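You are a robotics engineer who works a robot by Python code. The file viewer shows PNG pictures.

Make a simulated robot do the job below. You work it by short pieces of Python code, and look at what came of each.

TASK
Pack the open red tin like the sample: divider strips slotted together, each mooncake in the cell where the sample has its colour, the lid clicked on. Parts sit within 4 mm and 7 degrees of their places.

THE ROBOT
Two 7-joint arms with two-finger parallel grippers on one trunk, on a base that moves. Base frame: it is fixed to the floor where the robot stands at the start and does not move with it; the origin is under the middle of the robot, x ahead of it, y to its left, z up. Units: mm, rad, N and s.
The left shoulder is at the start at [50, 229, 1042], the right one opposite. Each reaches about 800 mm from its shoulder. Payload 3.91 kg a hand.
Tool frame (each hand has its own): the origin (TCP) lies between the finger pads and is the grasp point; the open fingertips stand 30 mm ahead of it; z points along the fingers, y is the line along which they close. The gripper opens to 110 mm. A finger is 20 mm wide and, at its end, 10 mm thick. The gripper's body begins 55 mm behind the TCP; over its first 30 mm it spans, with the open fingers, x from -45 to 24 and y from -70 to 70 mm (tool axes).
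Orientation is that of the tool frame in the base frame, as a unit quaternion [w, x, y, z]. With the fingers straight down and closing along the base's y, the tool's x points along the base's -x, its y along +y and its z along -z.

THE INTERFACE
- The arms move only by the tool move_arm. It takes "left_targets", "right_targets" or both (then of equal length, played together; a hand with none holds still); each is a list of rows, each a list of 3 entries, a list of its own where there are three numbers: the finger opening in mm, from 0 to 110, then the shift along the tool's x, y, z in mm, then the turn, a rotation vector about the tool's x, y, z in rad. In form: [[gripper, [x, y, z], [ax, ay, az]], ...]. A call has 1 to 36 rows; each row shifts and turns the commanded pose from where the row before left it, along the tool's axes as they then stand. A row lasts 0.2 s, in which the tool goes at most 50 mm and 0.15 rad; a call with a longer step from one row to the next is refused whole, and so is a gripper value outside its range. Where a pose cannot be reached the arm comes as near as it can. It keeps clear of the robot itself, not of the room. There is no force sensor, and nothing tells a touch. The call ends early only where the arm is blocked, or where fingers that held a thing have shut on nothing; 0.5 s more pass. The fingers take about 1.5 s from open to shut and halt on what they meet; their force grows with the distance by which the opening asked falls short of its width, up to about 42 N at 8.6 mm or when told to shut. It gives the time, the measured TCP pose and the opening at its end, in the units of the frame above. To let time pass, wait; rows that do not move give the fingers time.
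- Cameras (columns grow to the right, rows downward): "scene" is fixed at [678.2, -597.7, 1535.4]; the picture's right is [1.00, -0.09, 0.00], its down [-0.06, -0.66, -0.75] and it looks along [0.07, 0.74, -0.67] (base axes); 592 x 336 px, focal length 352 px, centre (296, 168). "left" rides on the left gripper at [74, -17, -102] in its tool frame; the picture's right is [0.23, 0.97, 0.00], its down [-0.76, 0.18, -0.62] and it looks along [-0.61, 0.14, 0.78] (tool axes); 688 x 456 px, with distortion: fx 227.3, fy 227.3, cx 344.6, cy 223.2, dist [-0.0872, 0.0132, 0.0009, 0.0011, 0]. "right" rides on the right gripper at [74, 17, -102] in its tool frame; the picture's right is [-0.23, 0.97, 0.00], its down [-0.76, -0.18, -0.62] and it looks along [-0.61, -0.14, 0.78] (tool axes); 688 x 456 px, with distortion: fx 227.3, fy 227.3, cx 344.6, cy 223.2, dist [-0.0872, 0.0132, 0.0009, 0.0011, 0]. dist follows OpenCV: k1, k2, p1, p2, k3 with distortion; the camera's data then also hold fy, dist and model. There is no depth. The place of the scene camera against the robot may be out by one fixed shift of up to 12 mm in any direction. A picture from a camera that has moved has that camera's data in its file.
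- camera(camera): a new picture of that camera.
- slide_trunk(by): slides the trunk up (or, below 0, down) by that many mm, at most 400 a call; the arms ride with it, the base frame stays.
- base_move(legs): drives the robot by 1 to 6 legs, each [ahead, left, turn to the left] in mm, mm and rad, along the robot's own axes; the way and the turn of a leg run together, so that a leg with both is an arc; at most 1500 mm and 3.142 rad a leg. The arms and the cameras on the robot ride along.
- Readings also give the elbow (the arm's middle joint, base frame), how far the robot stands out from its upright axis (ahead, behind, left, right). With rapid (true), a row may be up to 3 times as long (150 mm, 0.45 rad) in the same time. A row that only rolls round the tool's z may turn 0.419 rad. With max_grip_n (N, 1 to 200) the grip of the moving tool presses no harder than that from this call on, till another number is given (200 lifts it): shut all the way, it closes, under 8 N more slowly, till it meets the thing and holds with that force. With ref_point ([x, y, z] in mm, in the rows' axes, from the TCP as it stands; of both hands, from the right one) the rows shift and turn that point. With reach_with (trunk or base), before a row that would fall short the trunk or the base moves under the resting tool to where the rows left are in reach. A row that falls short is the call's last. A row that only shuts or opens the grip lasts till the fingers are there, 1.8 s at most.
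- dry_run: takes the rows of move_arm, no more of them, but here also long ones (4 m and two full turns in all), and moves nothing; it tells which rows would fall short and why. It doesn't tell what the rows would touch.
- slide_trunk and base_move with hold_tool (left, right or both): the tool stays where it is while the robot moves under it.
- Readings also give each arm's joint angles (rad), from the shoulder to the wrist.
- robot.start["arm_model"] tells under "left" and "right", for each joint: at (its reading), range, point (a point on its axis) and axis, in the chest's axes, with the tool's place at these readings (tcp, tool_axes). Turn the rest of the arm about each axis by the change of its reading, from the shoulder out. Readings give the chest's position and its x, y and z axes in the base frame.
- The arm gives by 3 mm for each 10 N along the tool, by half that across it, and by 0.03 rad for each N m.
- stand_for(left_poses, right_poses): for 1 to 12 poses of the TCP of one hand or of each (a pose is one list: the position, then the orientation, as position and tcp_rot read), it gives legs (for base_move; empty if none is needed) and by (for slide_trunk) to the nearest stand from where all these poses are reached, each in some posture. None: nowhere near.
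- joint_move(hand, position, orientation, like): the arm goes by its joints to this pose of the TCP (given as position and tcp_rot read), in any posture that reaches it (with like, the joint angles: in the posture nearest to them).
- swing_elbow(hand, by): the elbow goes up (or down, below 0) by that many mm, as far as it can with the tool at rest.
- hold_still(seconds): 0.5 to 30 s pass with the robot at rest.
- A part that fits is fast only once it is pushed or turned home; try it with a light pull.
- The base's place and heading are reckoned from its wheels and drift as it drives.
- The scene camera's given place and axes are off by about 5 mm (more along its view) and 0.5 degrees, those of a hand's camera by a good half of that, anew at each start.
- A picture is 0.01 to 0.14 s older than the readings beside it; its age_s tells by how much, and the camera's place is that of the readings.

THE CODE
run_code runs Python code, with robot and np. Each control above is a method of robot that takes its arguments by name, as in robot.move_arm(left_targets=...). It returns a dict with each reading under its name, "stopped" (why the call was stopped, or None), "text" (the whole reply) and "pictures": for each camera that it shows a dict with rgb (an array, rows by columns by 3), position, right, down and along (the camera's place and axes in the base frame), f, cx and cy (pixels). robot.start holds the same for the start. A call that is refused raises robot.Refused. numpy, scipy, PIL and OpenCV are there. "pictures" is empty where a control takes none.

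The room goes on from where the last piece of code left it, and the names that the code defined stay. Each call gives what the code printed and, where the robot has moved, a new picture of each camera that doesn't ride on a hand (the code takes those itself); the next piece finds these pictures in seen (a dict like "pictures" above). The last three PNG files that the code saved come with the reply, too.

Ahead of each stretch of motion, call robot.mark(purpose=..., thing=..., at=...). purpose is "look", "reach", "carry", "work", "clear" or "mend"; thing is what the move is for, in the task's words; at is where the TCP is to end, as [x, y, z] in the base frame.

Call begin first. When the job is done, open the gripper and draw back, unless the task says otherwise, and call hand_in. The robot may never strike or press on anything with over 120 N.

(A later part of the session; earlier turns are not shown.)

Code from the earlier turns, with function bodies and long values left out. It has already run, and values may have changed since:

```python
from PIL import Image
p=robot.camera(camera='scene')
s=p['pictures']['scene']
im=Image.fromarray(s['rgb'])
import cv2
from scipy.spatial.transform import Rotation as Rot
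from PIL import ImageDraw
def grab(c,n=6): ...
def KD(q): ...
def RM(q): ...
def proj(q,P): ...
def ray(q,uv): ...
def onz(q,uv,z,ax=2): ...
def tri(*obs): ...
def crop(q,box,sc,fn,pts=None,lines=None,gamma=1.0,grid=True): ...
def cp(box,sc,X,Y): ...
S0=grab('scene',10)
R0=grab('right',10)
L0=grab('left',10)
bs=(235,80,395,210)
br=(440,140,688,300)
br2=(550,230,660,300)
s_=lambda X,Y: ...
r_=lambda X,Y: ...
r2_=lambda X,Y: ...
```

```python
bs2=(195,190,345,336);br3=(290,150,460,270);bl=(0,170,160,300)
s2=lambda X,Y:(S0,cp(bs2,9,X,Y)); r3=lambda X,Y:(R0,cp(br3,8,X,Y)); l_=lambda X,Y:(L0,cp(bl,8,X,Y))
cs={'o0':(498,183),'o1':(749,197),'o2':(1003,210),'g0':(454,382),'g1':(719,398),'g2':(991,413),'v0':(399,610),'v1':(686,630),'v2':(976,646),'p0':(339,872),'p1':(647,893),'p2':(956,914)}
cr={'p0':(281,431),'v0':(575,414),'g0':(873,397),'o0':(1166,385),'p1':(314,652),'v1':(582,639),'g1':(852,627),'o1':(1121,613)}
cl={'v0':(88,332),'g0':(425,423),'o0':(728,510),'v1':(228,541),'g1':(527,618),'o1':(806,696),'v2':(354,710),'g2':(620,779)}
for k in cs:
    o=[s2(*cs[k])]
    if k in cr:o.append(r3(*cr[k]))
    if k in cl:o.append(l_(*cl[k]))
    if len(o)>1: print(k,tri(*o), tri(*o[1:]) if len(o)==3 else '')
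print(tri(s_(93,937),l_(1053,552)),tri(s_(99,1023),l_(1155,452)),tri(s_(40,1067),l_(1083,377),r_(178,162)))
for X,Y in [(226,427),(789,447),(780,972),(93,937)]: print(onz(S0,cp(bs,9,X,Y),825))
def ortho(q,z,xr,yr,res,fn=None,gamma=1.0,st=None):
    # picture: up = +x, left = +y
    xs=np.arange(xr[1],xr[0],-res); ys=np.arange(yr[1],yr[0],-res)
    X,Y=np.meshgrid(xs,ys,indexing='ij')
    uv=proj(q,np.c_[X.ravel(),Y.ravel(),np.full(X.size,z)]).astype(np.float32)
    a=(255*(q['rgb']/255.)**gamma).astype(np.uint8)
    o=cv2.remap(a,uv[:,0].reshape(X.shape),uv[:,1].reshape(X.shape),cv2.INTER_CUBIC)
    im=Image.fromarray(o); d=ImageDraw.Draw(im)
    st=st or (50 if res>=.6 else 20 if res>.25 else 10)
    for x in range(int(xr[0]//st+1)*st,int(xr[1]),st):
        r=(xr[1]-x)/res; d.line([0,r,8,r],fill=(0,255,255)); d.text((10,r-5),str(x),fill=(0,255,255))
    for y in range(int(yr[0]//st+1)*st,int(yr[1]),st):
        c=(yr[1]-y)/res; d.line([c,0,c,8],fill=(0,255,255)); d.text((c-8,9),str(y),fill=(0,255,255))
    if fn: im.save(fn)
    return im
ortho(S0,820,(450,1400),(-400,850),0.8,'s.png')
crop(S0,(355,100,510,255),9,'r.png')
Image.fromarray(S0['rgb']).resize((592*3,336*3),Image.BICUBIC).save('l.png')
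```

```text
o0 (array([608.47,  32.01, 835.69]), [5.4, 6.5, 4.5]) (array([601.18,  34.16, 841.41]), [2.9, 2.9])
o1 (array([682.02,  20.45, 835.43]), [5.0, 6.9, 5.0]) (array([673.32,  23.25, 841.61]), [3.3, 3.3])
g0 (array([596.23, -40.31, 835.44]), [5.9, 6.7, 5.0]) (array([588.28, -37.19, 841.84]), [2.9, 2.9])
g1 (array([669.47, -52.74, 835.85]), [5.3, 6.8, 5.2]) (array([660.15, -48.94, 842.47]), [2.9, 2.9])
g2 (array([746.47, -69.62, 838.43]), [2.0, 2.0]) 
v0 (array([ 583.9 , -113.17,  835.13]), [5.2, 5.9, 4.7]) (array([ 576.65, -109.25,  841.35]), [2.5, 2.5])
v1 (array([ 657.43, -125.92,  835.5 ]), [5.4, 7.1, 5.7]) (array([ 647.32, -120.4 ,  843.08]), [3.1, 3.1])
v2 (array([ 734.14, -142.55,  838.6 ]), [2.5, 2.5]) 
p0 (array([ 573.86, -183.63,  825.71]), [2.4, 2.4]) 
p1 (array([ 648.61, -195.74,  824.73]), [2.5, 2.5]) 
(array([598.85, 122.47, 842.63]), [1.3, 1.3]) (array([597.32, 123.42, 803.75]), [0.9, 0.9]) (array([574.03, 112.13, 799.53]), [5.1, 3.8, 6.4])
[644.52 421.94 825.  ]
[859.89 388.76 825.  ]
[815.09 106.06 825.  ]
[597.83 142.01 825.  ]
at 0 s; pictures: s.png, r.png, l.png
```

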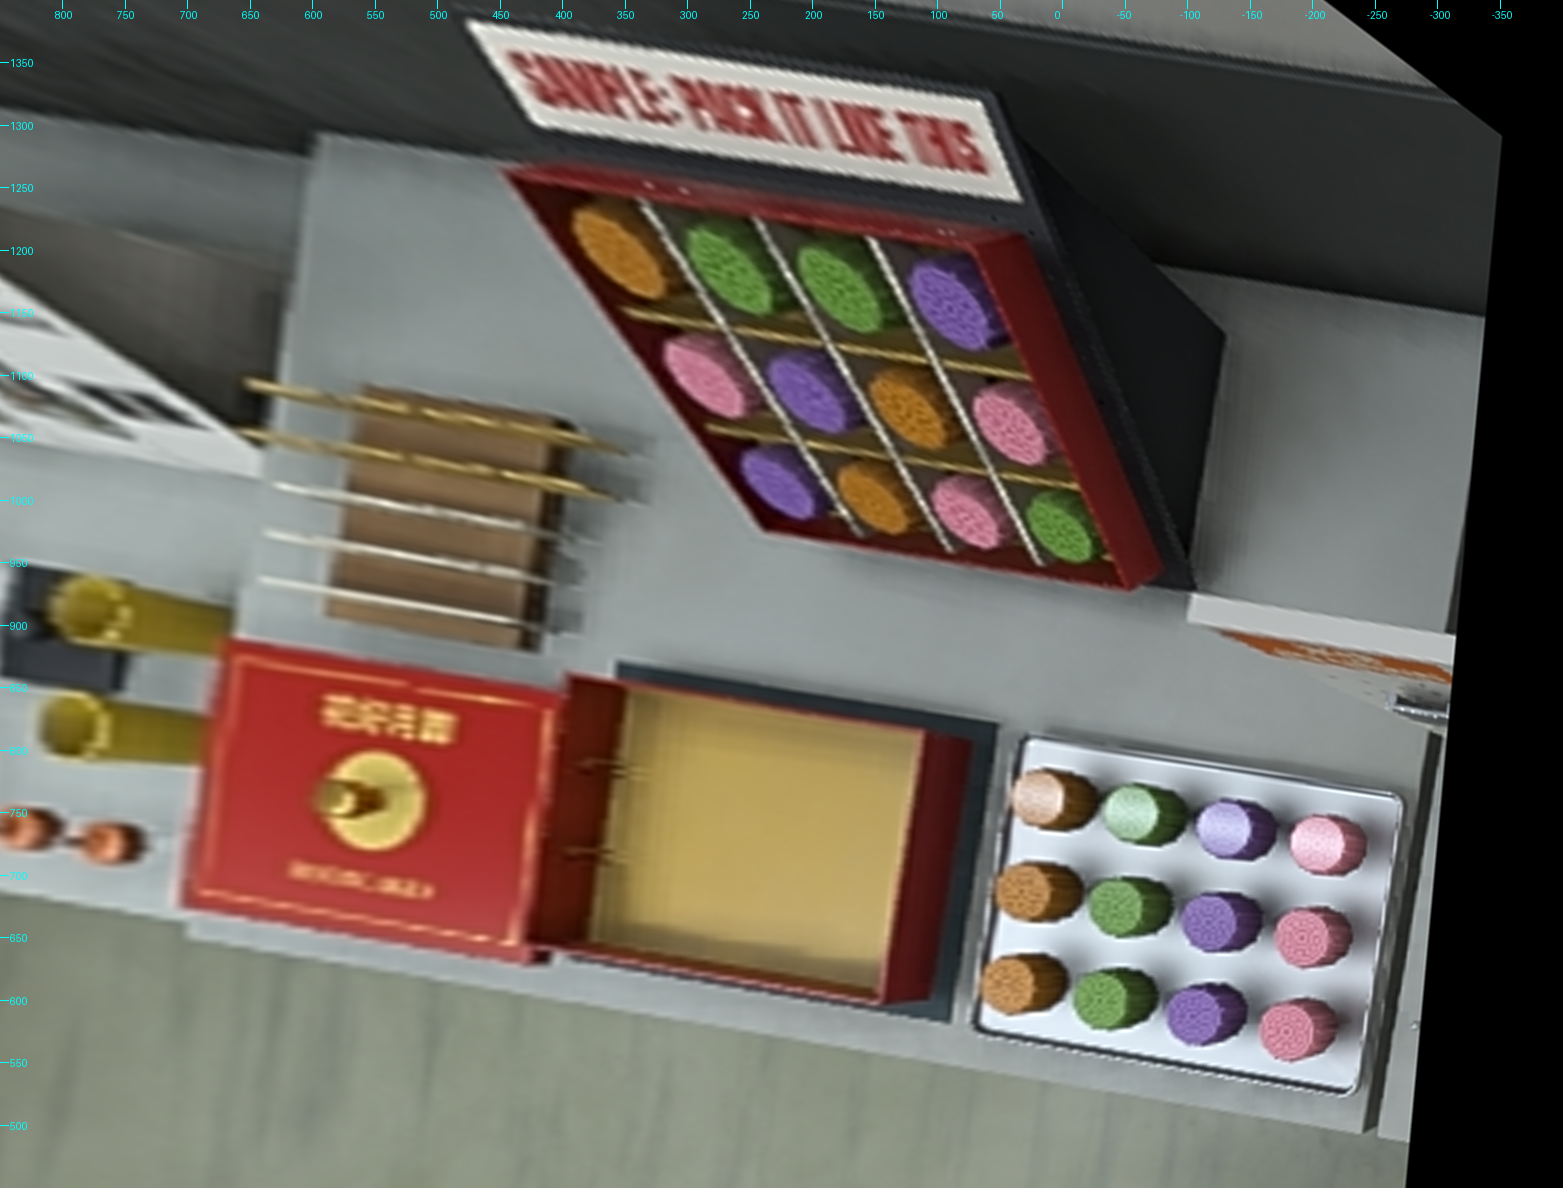

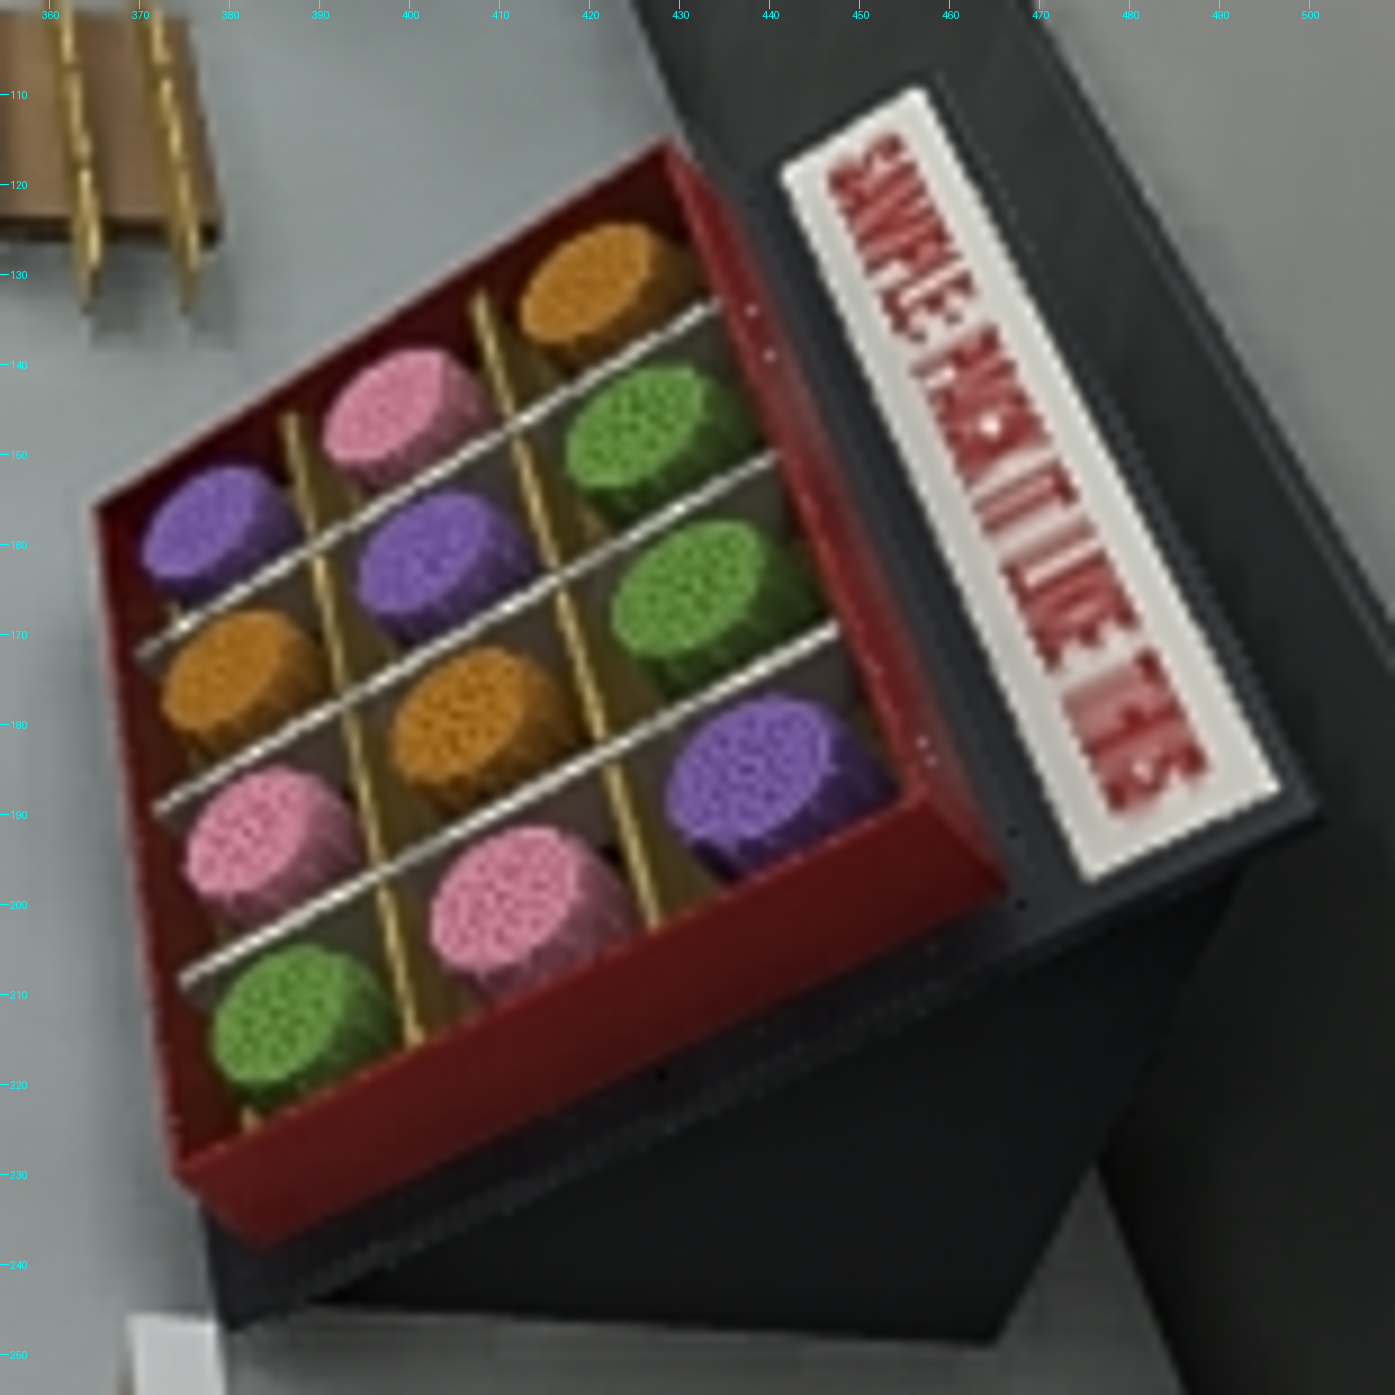

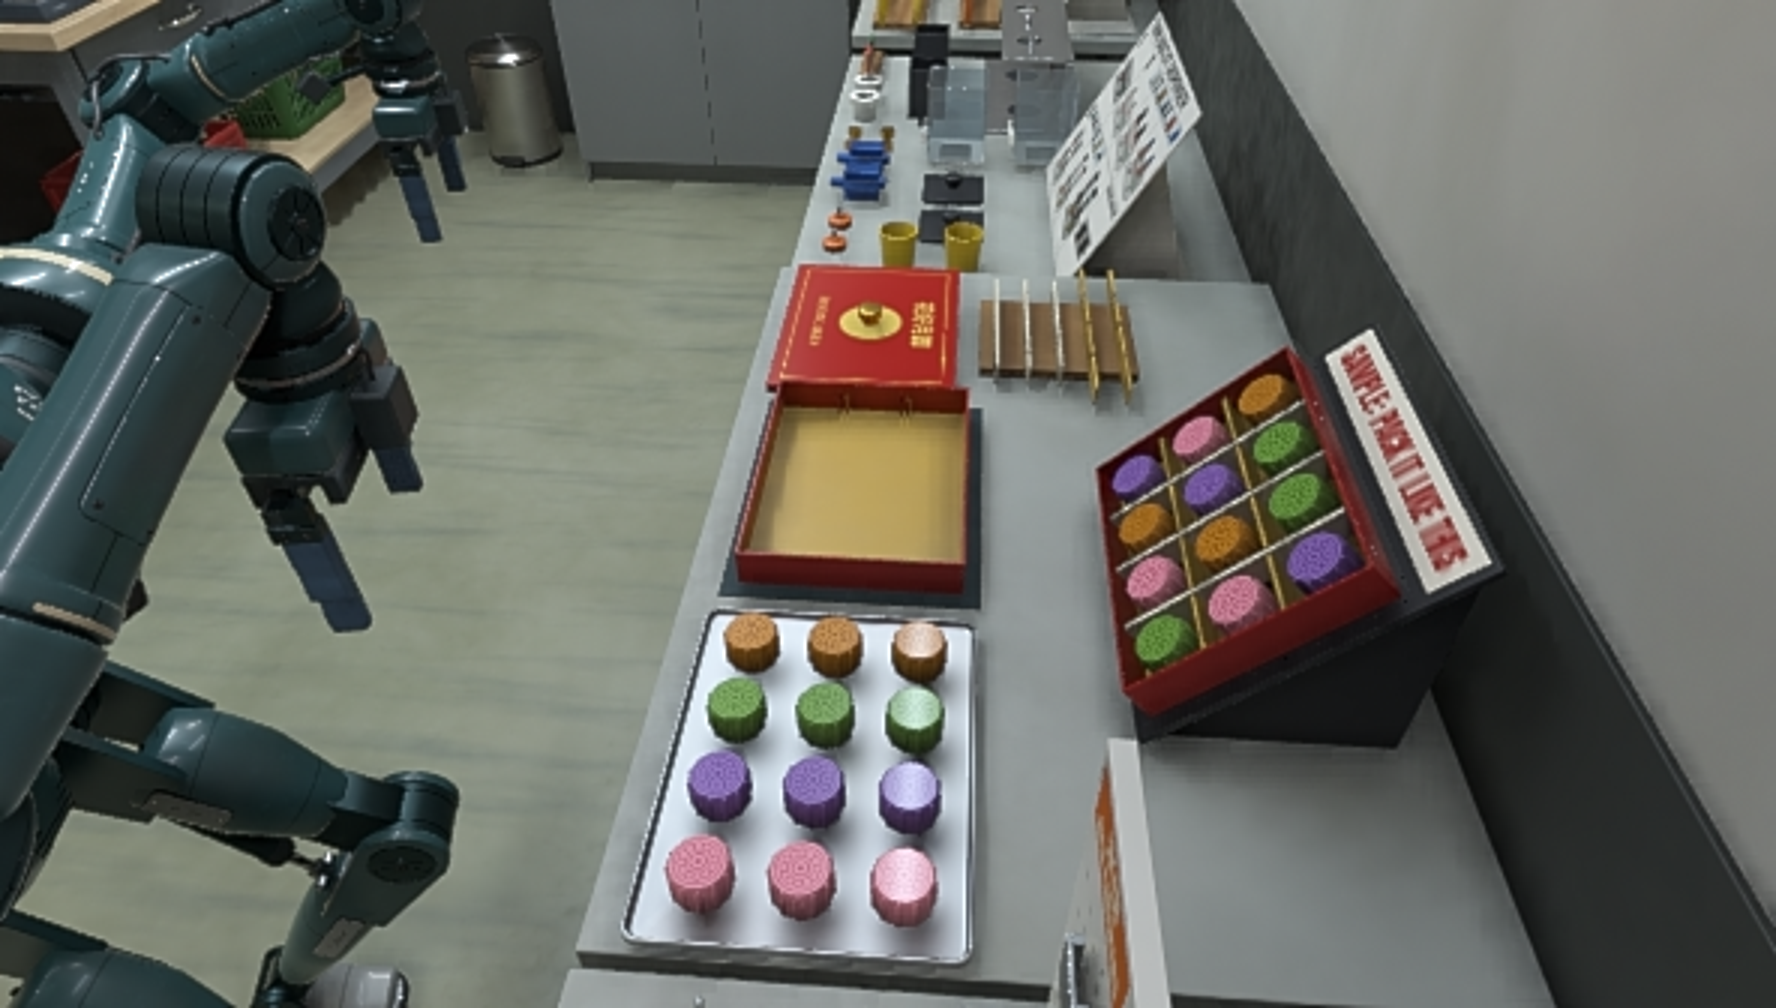

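```python
TH=np.radians(-9.2)
U=np.array([np.cos(TH),np.sin(TH),0]);V=np.array([-np.sin(TH),np.cos(TH),0]);Z=np.array([0,0,1.])
def uv(P): P=np.array(P,float); return np.stack([P@U,P@V,P[...,2]],-1)
def W(u,v,z): return u*U+v*V+z*Z
print('knee front',tri((L0,(218,21)),(R0,(312,10))), onz(S0,(136,285),-70,ax=1),onz(S0,(152,268),30,ax=1),onz(S0,(138,257),70,ax=1))
print('thigh',onz(S0,(60,237),50,ax=1),onz(S0,(35,220),70,ax=1))
print('table corner',uv(onz(S0,(578/3,955/3),783)),uv(onz(S0,(782/3,266/3),783)),uv(onz(S0,(1270/3,286/3),783)))
print('leg feet',uv(onz(R0,[(330,118),(316,119),(513,111),(526,110)],0)), uv(onz(L0,[(362,174),(374,179),(188,110)],0)))
print('peg board',uv(tri((S0,(1112/3,741/3)),(R0,(160,392)))[0]), uv(onz(R0,[(147,264),(305,259)],783)))
print('sample base',uv(onz(S0,[(1140/3,741/3),(1396/3,746/3)],783)))
def Rdown(yaw):
    # yaw 0: tool x along -x, closing along y
    return Rot.from_euler('z',yaw)*Rot.from_quat([0,1,0,0])
def q_of(R): x,y,z,w=R.as_quat(); return [w,x,y,z]
def R_of(q): return Rot.from_quat([q[1],q[2],q[3],q[0]])
def pose(P,yaw): return [float(a) for a in list(P)+q_of(Rdown(yaw))]
for sg in (1,-1):
    lp=[pose(W(977,690,830),TH+sg*np.pi/2),pose(W(977,690,900),TH+sg*np.pi/2),pose(W(822,690,830),TH+sg*np.pi/2),pose(W(642,378,830),TH+sg*np.pi/2),pose(W(712,378,830),TH+sg*np.pi/2),pose(W(677,308,830),TH),pose(W(677,448,830),TH),pose(W(658,707,830),TH)]
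    rp=[pose(W(596,-90,830),TH+.78),pose(W(746,-90,830),TH+.78),pose(W(596,136,830),TH+.78),pose(W(607,483,830),TH+.78),pose(W(747,483,830),TH+.78)]
    print(robot.stand_for(left_poses=lp))
    print(robot.stand_for(left_poses=lp,right_poses=rp))
```

```text
knee front (array([ 168.08, -182.06, -242.43]), [53.0, 53.0]) [300.4 -70.  682. ] [300.95  30.   606.12] [251.96  70.   611.14]
thigh [ 91.84  50.   756.48] [ 42.94  70.   809.49]
table corner [ 516.87 -144.31  783.  ] [520.24 861.34 783.  ] [1206.48  852.45  783.  ]
leg feet [[ 619.68 -125.3     0.  ]
 [ 619.01 -196.84    0.  ]
 [ 626.57  818.29    0.  ]
 [ 622.51  888.4     0.  ]] [[ 631.01  811.03    0.  ]
 [ 633.08  886.66    0.  ]
 [ 629.04 -120.37    0.  ]]
peg board [ 777.57 -302.07 1175.57] [[ 799.54 -675.5   783.  ]
 [ 802.48 -175.51  783.  ]]
sample base [[ 942.93   71.47  783.  ]
 [1159.87   81.29  783.  ]]
{'stopped': None, 'text': 'legs: [[375.0, 300.0, 0.0], [0.0, 0.0, -0.524]]\nby: 0.0', 'legs': [[375.0, 300.0, 0.0], [0.0, 0.0, -0.524]], 'by': 0.0, 'pictures': {}}
{'stopped': None, 'text': 'legs: [[450.0, 450.0, 0.0], [0.0, 0.0, -0.262]]\nby: 100.0', 'legs': [[450.0, 450.0, 0.0], [0.0, 0.0, -0.262]], 'by': 100.0, 'pictures': {}}
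{'stopped': None, 'text': 'legs: [[375.0, 300.0, 0.0], [0.0, 0.0, -0.524]]\nby: 0.0', 'legs': [[375.0, 300.0, 0.0], [0.0, 0.0, -0.524]], 'by': 0.0, 'pictures': {}}
{'stopped': None, 'text': 'legs: [[450.0, 450.0, 0.0], [0.0, 0.0, -0.262]]\nby: 100.0', 'legs': [[450.0, 450.0, 0.0], [0.0, 0.0, -0.262]], 'by': 100.0, 'pictures': {}}
at 0 s; pictures: scene
```

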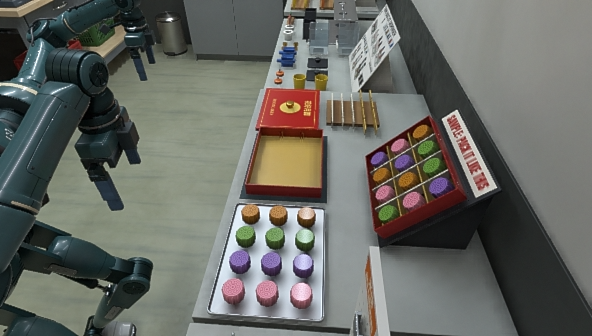

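```python
crop(S0,(0,200,170,336),8,'s.png',gamma=0.6)
for p in [(412,825),(315,815),(230,780),(150,762),(60,720),(0,700),(165,712),(240,722),(340,780),(130,815),(220,835),(290,850),(110,660),(200,705)]:
    print(p,onz(S0,np.array(p)/3,0,ax=1))
AM=robot.start['arm_model']
def fk(h,q,allp=False):
    m=AM[h]; T=np.eye(4); pts=[]
    for i in range(7):
        a=np.array(m['axis'][i]);a/=np.linalg.norm(a);p=np.array(m['point'][i])
        pts.append(T[:3,:3]@p+T[:3,3])
        Rm=Rot.from_rotvec(a*(q[i]-m['at'][i])).as_matrix()
        E=np.eye(4);E[:3,:3]=Rm;E[:3,3]=p-Rm@p;T=T@E
    P=T[:3,:3]@np.array(m['tcp'])+T[:3,3];Rm=T[:3,:3]@np.array(m['tool_axes']).T
    return (P,Rm,pts) if allp else (P,Rm)
for q4 in [0.035,0.3,0.5,0.7,0.9,1.2,2.5]:
    q=list(AM['left']['at']);q[3]=q4;_,_,pts=fk('left',q,True);print(q4,np.linalg.norm(pts[5]-pts[1]))
```

```text
(412, 825) [269.47   0.   621.13]
(315, 815) [188.69   0.   650.65]
(230, 780) [137.15   0.   715.58]
(150, 762) [ 83.56   0.   750.52]
(60, 720) [ 40.96   0.   816.05]
(0, 700) [  9.7    0.   846.48]
(165, 712) [125.09   0.   816.7 ]
(240, 722) [177.66   0.   796.47]
(340, 780) [229.12   0.   702.92]
(130, 815) [ 31.72   0.   673.78]
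(220, 835) [ 93.81   0.   630.01]
(290, 850) [145.49   0.   594.81]
(110, 660) [113.14   0.   885.2 ]
(200, 705) [155.68   0.   822.51]
0.035 610.6174655538823
0.3 609.1409241996197
0.5 600.9491556445108
0.7 586.7546209533892
0.9 566.6992759792498
1.2 526.0815907809347
2.5 230.50820699423946
at 0 s; pictures: s.png
```

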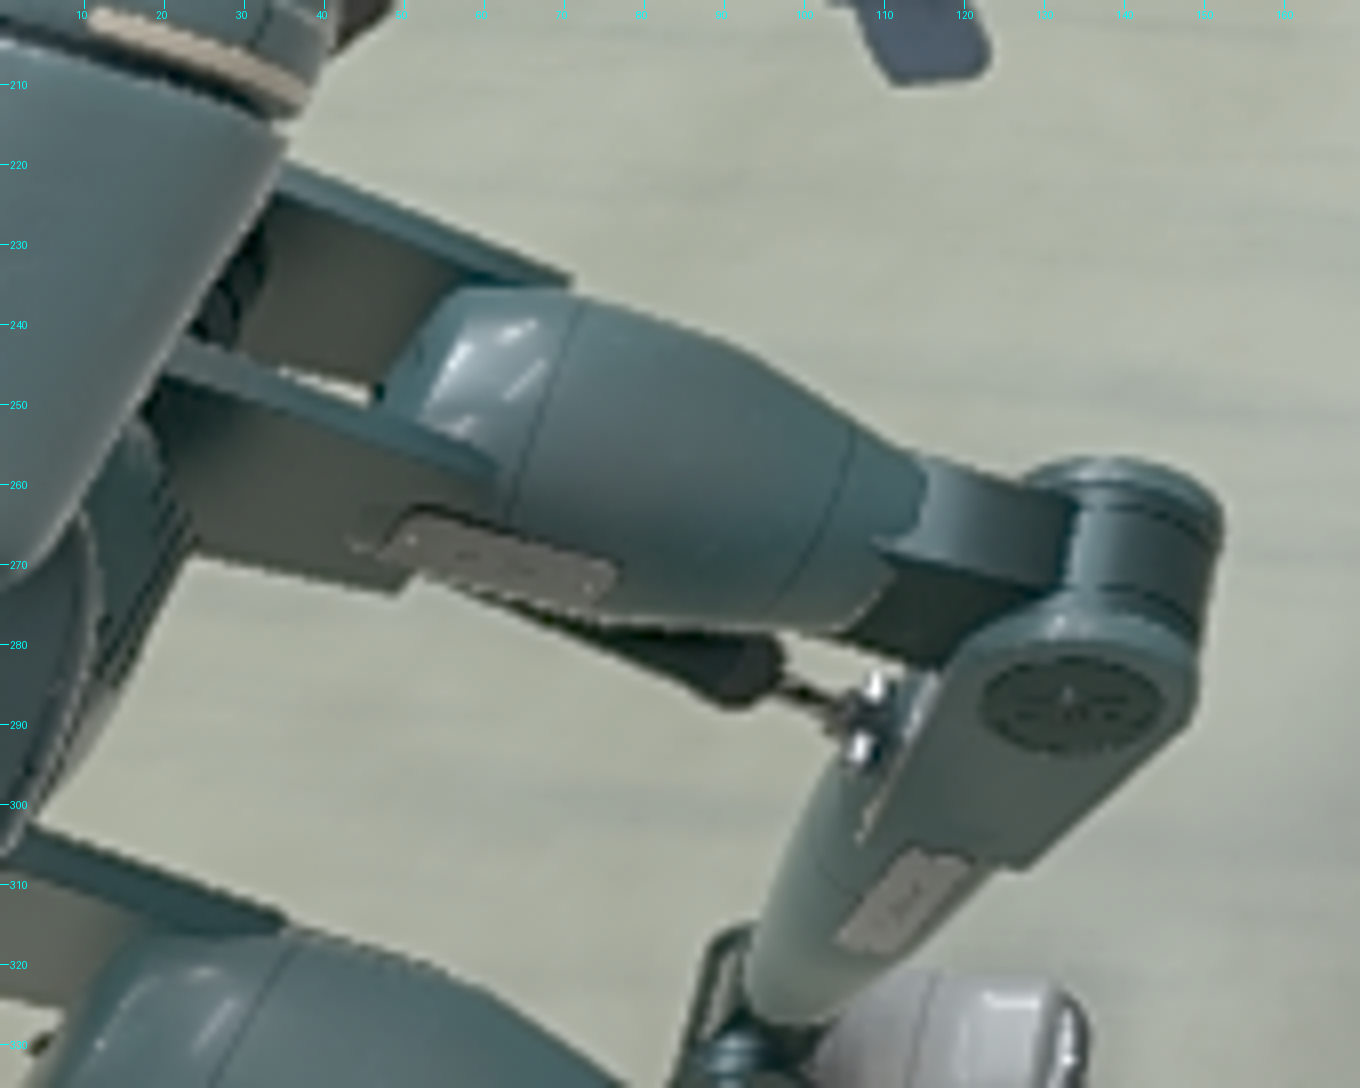

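```python
print('left knee',tri((L0,(218,21)),(S0,(151,275))))
def fkf(h,q):
    m=AM[h]; Rm=np.eye(3); t=np.zeros(3); el=None
    for i in range(7):
        a=AX[h][i];p=PT[h][i];th=q[i]-m['at'][i]
        if i==3: el=Rm@p+t
        K=KK[h][i];E=np.eye(3)+np.sin(th)*K+(1-np.cos(th))*K@K
        t=t+Rm@(p-E@p);Rm=Rm@E
    return Rm@np.array(m['tcp'])+t,Rm@np.array(m['tool_axes']).T,el
AX={h:[np.array(a)/np.linalg.norm(a) for a in AM[h]['axis']] for h in AM};PT={h:[np.array(a) for a in AM[h]['point']] for h in AM}
KK={h:[np.array([[0,-a[2],a[1]],[a[2],0,-a[0]],[-a[1],a[0],0]]) for a in AX[h]] for h in AM}
def margins(h,st,P):
    u0,v0,hd,dz=st; c,s=np.cos(hd),np.sin(hd)
    du,dv=P[0]-u0,P[1]-v0; x=c*du+s*dv-50; y=(-s*du+c*dv)*(1 if h=='left' else -1)-229; z=P[2]+190-1042-dz
    d=np.sqrt(x*x+y*y+z*z)
    if d>610: return d,-9
    al=np.arccos((311**2+d*d-300**2)/(2*311*d))
    return d,np.arcsin(y/d)+al+0.40
LP=[(977,690,830),(977,690,900),(642,378,830),(712,378,830),(677,308,830),(658,707,830)]
RP=[(596,-90,830),(746,-90,830),(596,136,830),(607,483,830),(747,483,830),(607,273,830)]
for st in [(340,490,-.09,60),(330,450,-.09,60),(335,450,-.05,60),(340,430,0,60),(340,440,-.05,100),(320,440,-.1,60)]:
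    print(st);print(' L',np.array([margins('left',st,P) for P in LP]).T);print(' R',np.array([margins('right',st,P) for P in RP]).T)
for uu in (990,1020,1050,1080,1120):
    r=robot.stand_for(left_poses=[pose(W(uu,660,850),TH)],right_poses=[pose(W(uu,200,850),TH)])
    print(uu,r['text'], uv([r['legs'][0][0],r['legs'][0][1],0]) if r.get('legs') else '')
```

```text
left knee (array([220.27, 136.05, 405.49]), [1.8, 1.8])
(340, 490, -0.09, 60)
 L [[573.01 567.24 415.92 458.6  492.24 260.93]
 [  0.8    0.82   0.35   0.37   0.14   1.55]]
 R [[422.92 519.04 270.   337.86 447.58 252.01]
 [  2.07   1.59   1.86   0.54   0.52   1.36]]
(330, 450, -0.09, 60)
 L [[582.65 576.98 390.48 437.26 465.72 272.41]
 [  0.82   0.85   0.48   0.5    0.27   1.68]]
 R [[396.62 500.84 263.48 372.35 477.1  266.85]
 [  2.04   1.57   1.72   0.41   0.38   1.19]]
(335, 450, -0.05, 60)
 L [[586.54 580.9  394.95 441.89 470.16 275.89]
 [  0.75   0.78   0.44   0.45   0.23   1.63]]
 R [[389.34 490.75 251.17 362.02 464.8  253.36]
 [  2.13   1.66   1.8    0.45   0.44   1.24]]
(340, 430, 0, 60)
 L [[593.51 587.94 386.25 435.17 460.75 284.34]
 [  0.69   0.72   0.45   0.46   0.23   1.62]]
 R [[365.84 467.06 231.05 365.15 462.27 242.89]
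 [  2.22   1.76   1.82   0.42   0.44   1.22]]
(340, 440, -0.05, 100)
 L [[588.88 578.45 394.78 440.95 468.15 287.05]
 [  0.75   0.81   0.47   0.48   0.26   1.64]]
 R [[389.19 489.1  259.79 377.22 475.26 266.88]
 [  2.09   1.64   1.73   0.43   0.4    1.19]]
(320, 440, -0.1, 60)
 L [[590.74 585.14 387.38 435.75 462.09 281.25]
 [  0.8    0.83   0.53   0.54   0.32   1.71]]
 R [[396.33 504.3  271.74 387.91 492.85 280.57]
 [  2.     1.52   1.64   0.38   0.33   1.13]]
990 legs: None
by: None 
1020 legs: None
by: None 
1050 legs: None
by: None 
1080 legs: None
by: None 
1120 legs: None
by: None
at 0 s; pictures: scene
```

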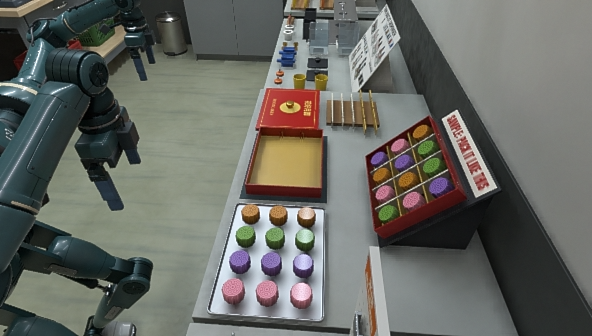

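```python
for uu in (850,880,910,930,950,970):
  for vv in (400,460):
    r=robot.stand_for(left_poses=[pose(W(uu,vv+230,850),TH)],right_poses=[pose(W(uu,vv-230,850),TH)])
    print(uu,vv,r['text'].replace('\n',' '), uv([r['legs'][0][0],r['legs'][0][1],0]) if r.get('legs') else '')
```

```text
850 400 legs: [[375.0, 225.0, 0.0], [0.0, 0.0, -0.262]] by: 0.0 [334.2  282.06   0.  ]
850 460 legs: [[450.0, 450.0, 0.0], [0.0, 0.0, -0.262]] by: 0.0 [372.26 516.16   0.  ]
880 400 legs: [[450.0, 450.0, 0.0], [0.0, 0.0, -0.262]] by: 0.0 [372.26 516.16   0.  ]
880 460 legs: [[450.0, 450.0, 0.0], [0.0, 0.0, -0.262]] by: 0.0 [372.26 516.16   0.  ]
910 400 legs: [[450.0, 450.0, 0.0], [0.0, 0.0, -0.262]] by: 0.0 [372.26 516.16   0.  ]
910 460 legs: [[450.0, 450.0, 0.0], [0.0, 0.0, -0.262]] by: 0.0 [372.26 516.16   0.  ]
930 400 legs: [[450.0, 450.0, 0.0], [0.0, 0.0, -0.262]] by: 0.0 [372.26 516.16   0.  ]
930 460 legs: [[450.0, 450.0, 0.0], [0.0, 0.0, -0.262]] by: 0.0 [372.26 516.16   0.  ]
950 400 legs: [[450.0, 450.0, 0.0], [0.0, 0.0, -0.262]] by: 0.0 [372.26 516.16   0.  ]
950 460 legs: [[450.0, 450.0, 0.0], [0.0, 0.0, -0.262]] by: 0.0 [372.26 516.16   0.  ]
970 400 legs: None by: None 
970 460 legs: [[450.0, 450.0, 0.0], [0.0, 0.0, -0.262]] by: 0.0 [372.26 516.16   0.  ]
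at 0 s; pictures: scene
```

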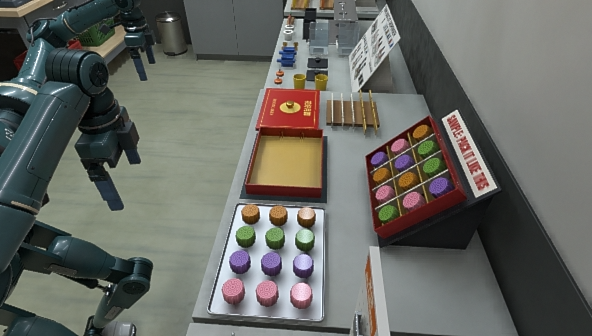

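```python
tgt=W(345,455,0)[:2]-np.array([1.2,-0.2]); th=-0.253
Vm=np.array([[np.sin(th),-(1-np.cos(th))],[1-np.cos(th),np.sin(th)]])/th
c,s=np.cos(.003),np.sin(.003)
leg=np.linalg.solve(Vm,np.array([[c,s],[-s,c]])@tgt); print(leg)
robot.mark(purpose='reach',thing='gold divider strip',at=[float(a) for a in W(937,690,830)])
st=robot.base_move(legs=[[float(leg[0]),float(leg[1]),th]])
print(st['text'])
L1=grab('left',8);R1=grab('right',8);S1=grab('scene',8)
L1['st']=st;R1['st']=st;L0['st']=robot.start;R0['st']=robot.start
crop(L1,(0,0,688,456),2,'l.png');crop(R1,(0,0,688,456),2,'r.png')
```

```text
[361.37 443.13]
time: 4.5
left_position: [822.1, 813.0, 1049.8]
left_tcp_rot: [0.0, 0.118, 0.993, 0.0]
left_width: 110.2
left_joint angles: [0.599, 1.859, -0.161, 1.798, 1.929, -1.944, 0.187]
left_elbow: [561.0, 910.9, 1123.9]
right_position: [786.9, 205.3, 1112.6]
right_tcp_rot: [0.0, 0.118, 0.993, 0.001]
right_width: 110.0
right_joint angles: [2.005, 0.478, -1.295, 1.588, -1.134, 2.011, -1.874]
right_elbow: [635.5, -12.9, 1168.1]
trunk travel left (down, up): [-262.0, 241.0]
robot x, y, heading: [417.7, 402.5, -0.239]
stands out: [448.0, 295.0, 588.0, 422.0]
chest position: [420.3, 401.9, 1042.3]
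chest axes: [[0.9721, -0.2345, 0.0001], [0.2345, 0.9721, 0.0001], [-0.0001, -0.0001, 1.0]]
at 4 s; pictures: scene, l.png, r.png
```

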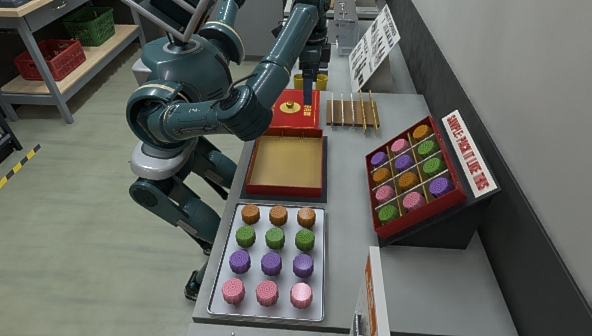

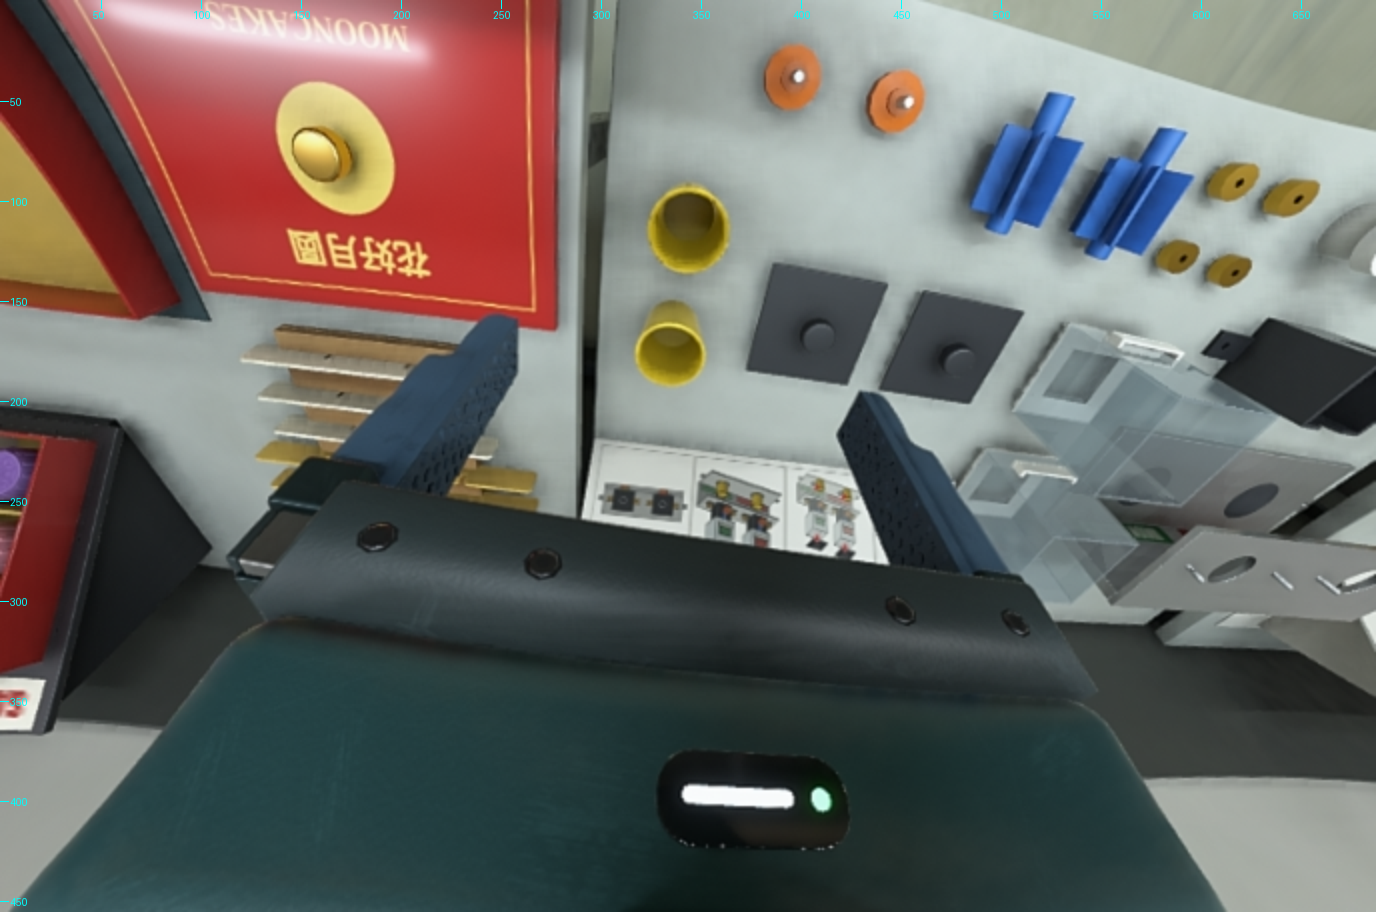

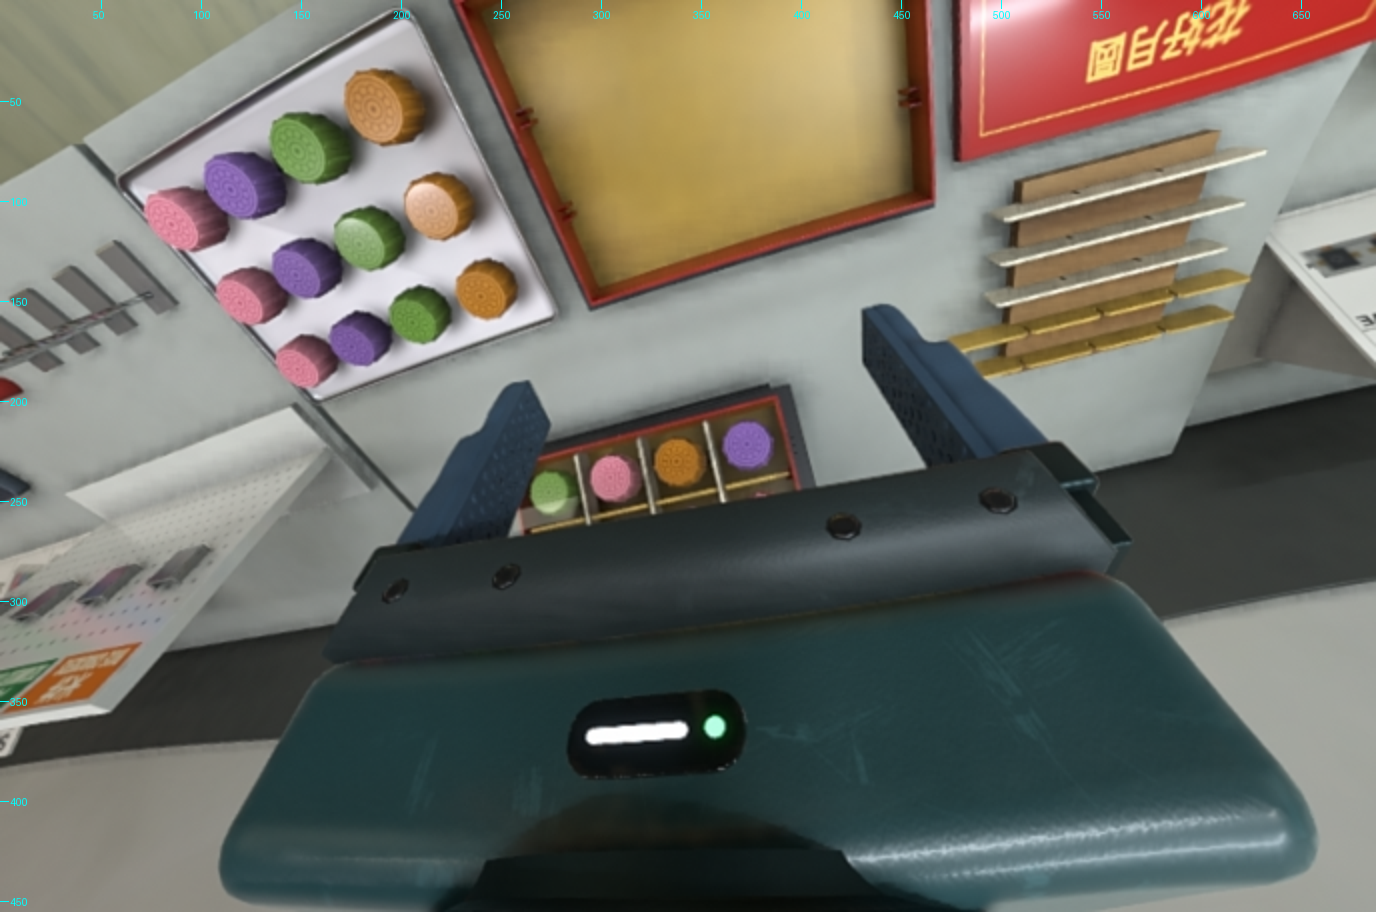

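```python
bA=(460,40,650,200);bB=(215,0,480,165);bC=(50,120,290,265)
crop(R1,bA,8,'r.png');crop(R1,bB,6,'r2.png',gamma=.8);crop(L1,bC,6,'l.png')
```

```text
at 4 s; pictures: r.png, r2.png, l.png
```

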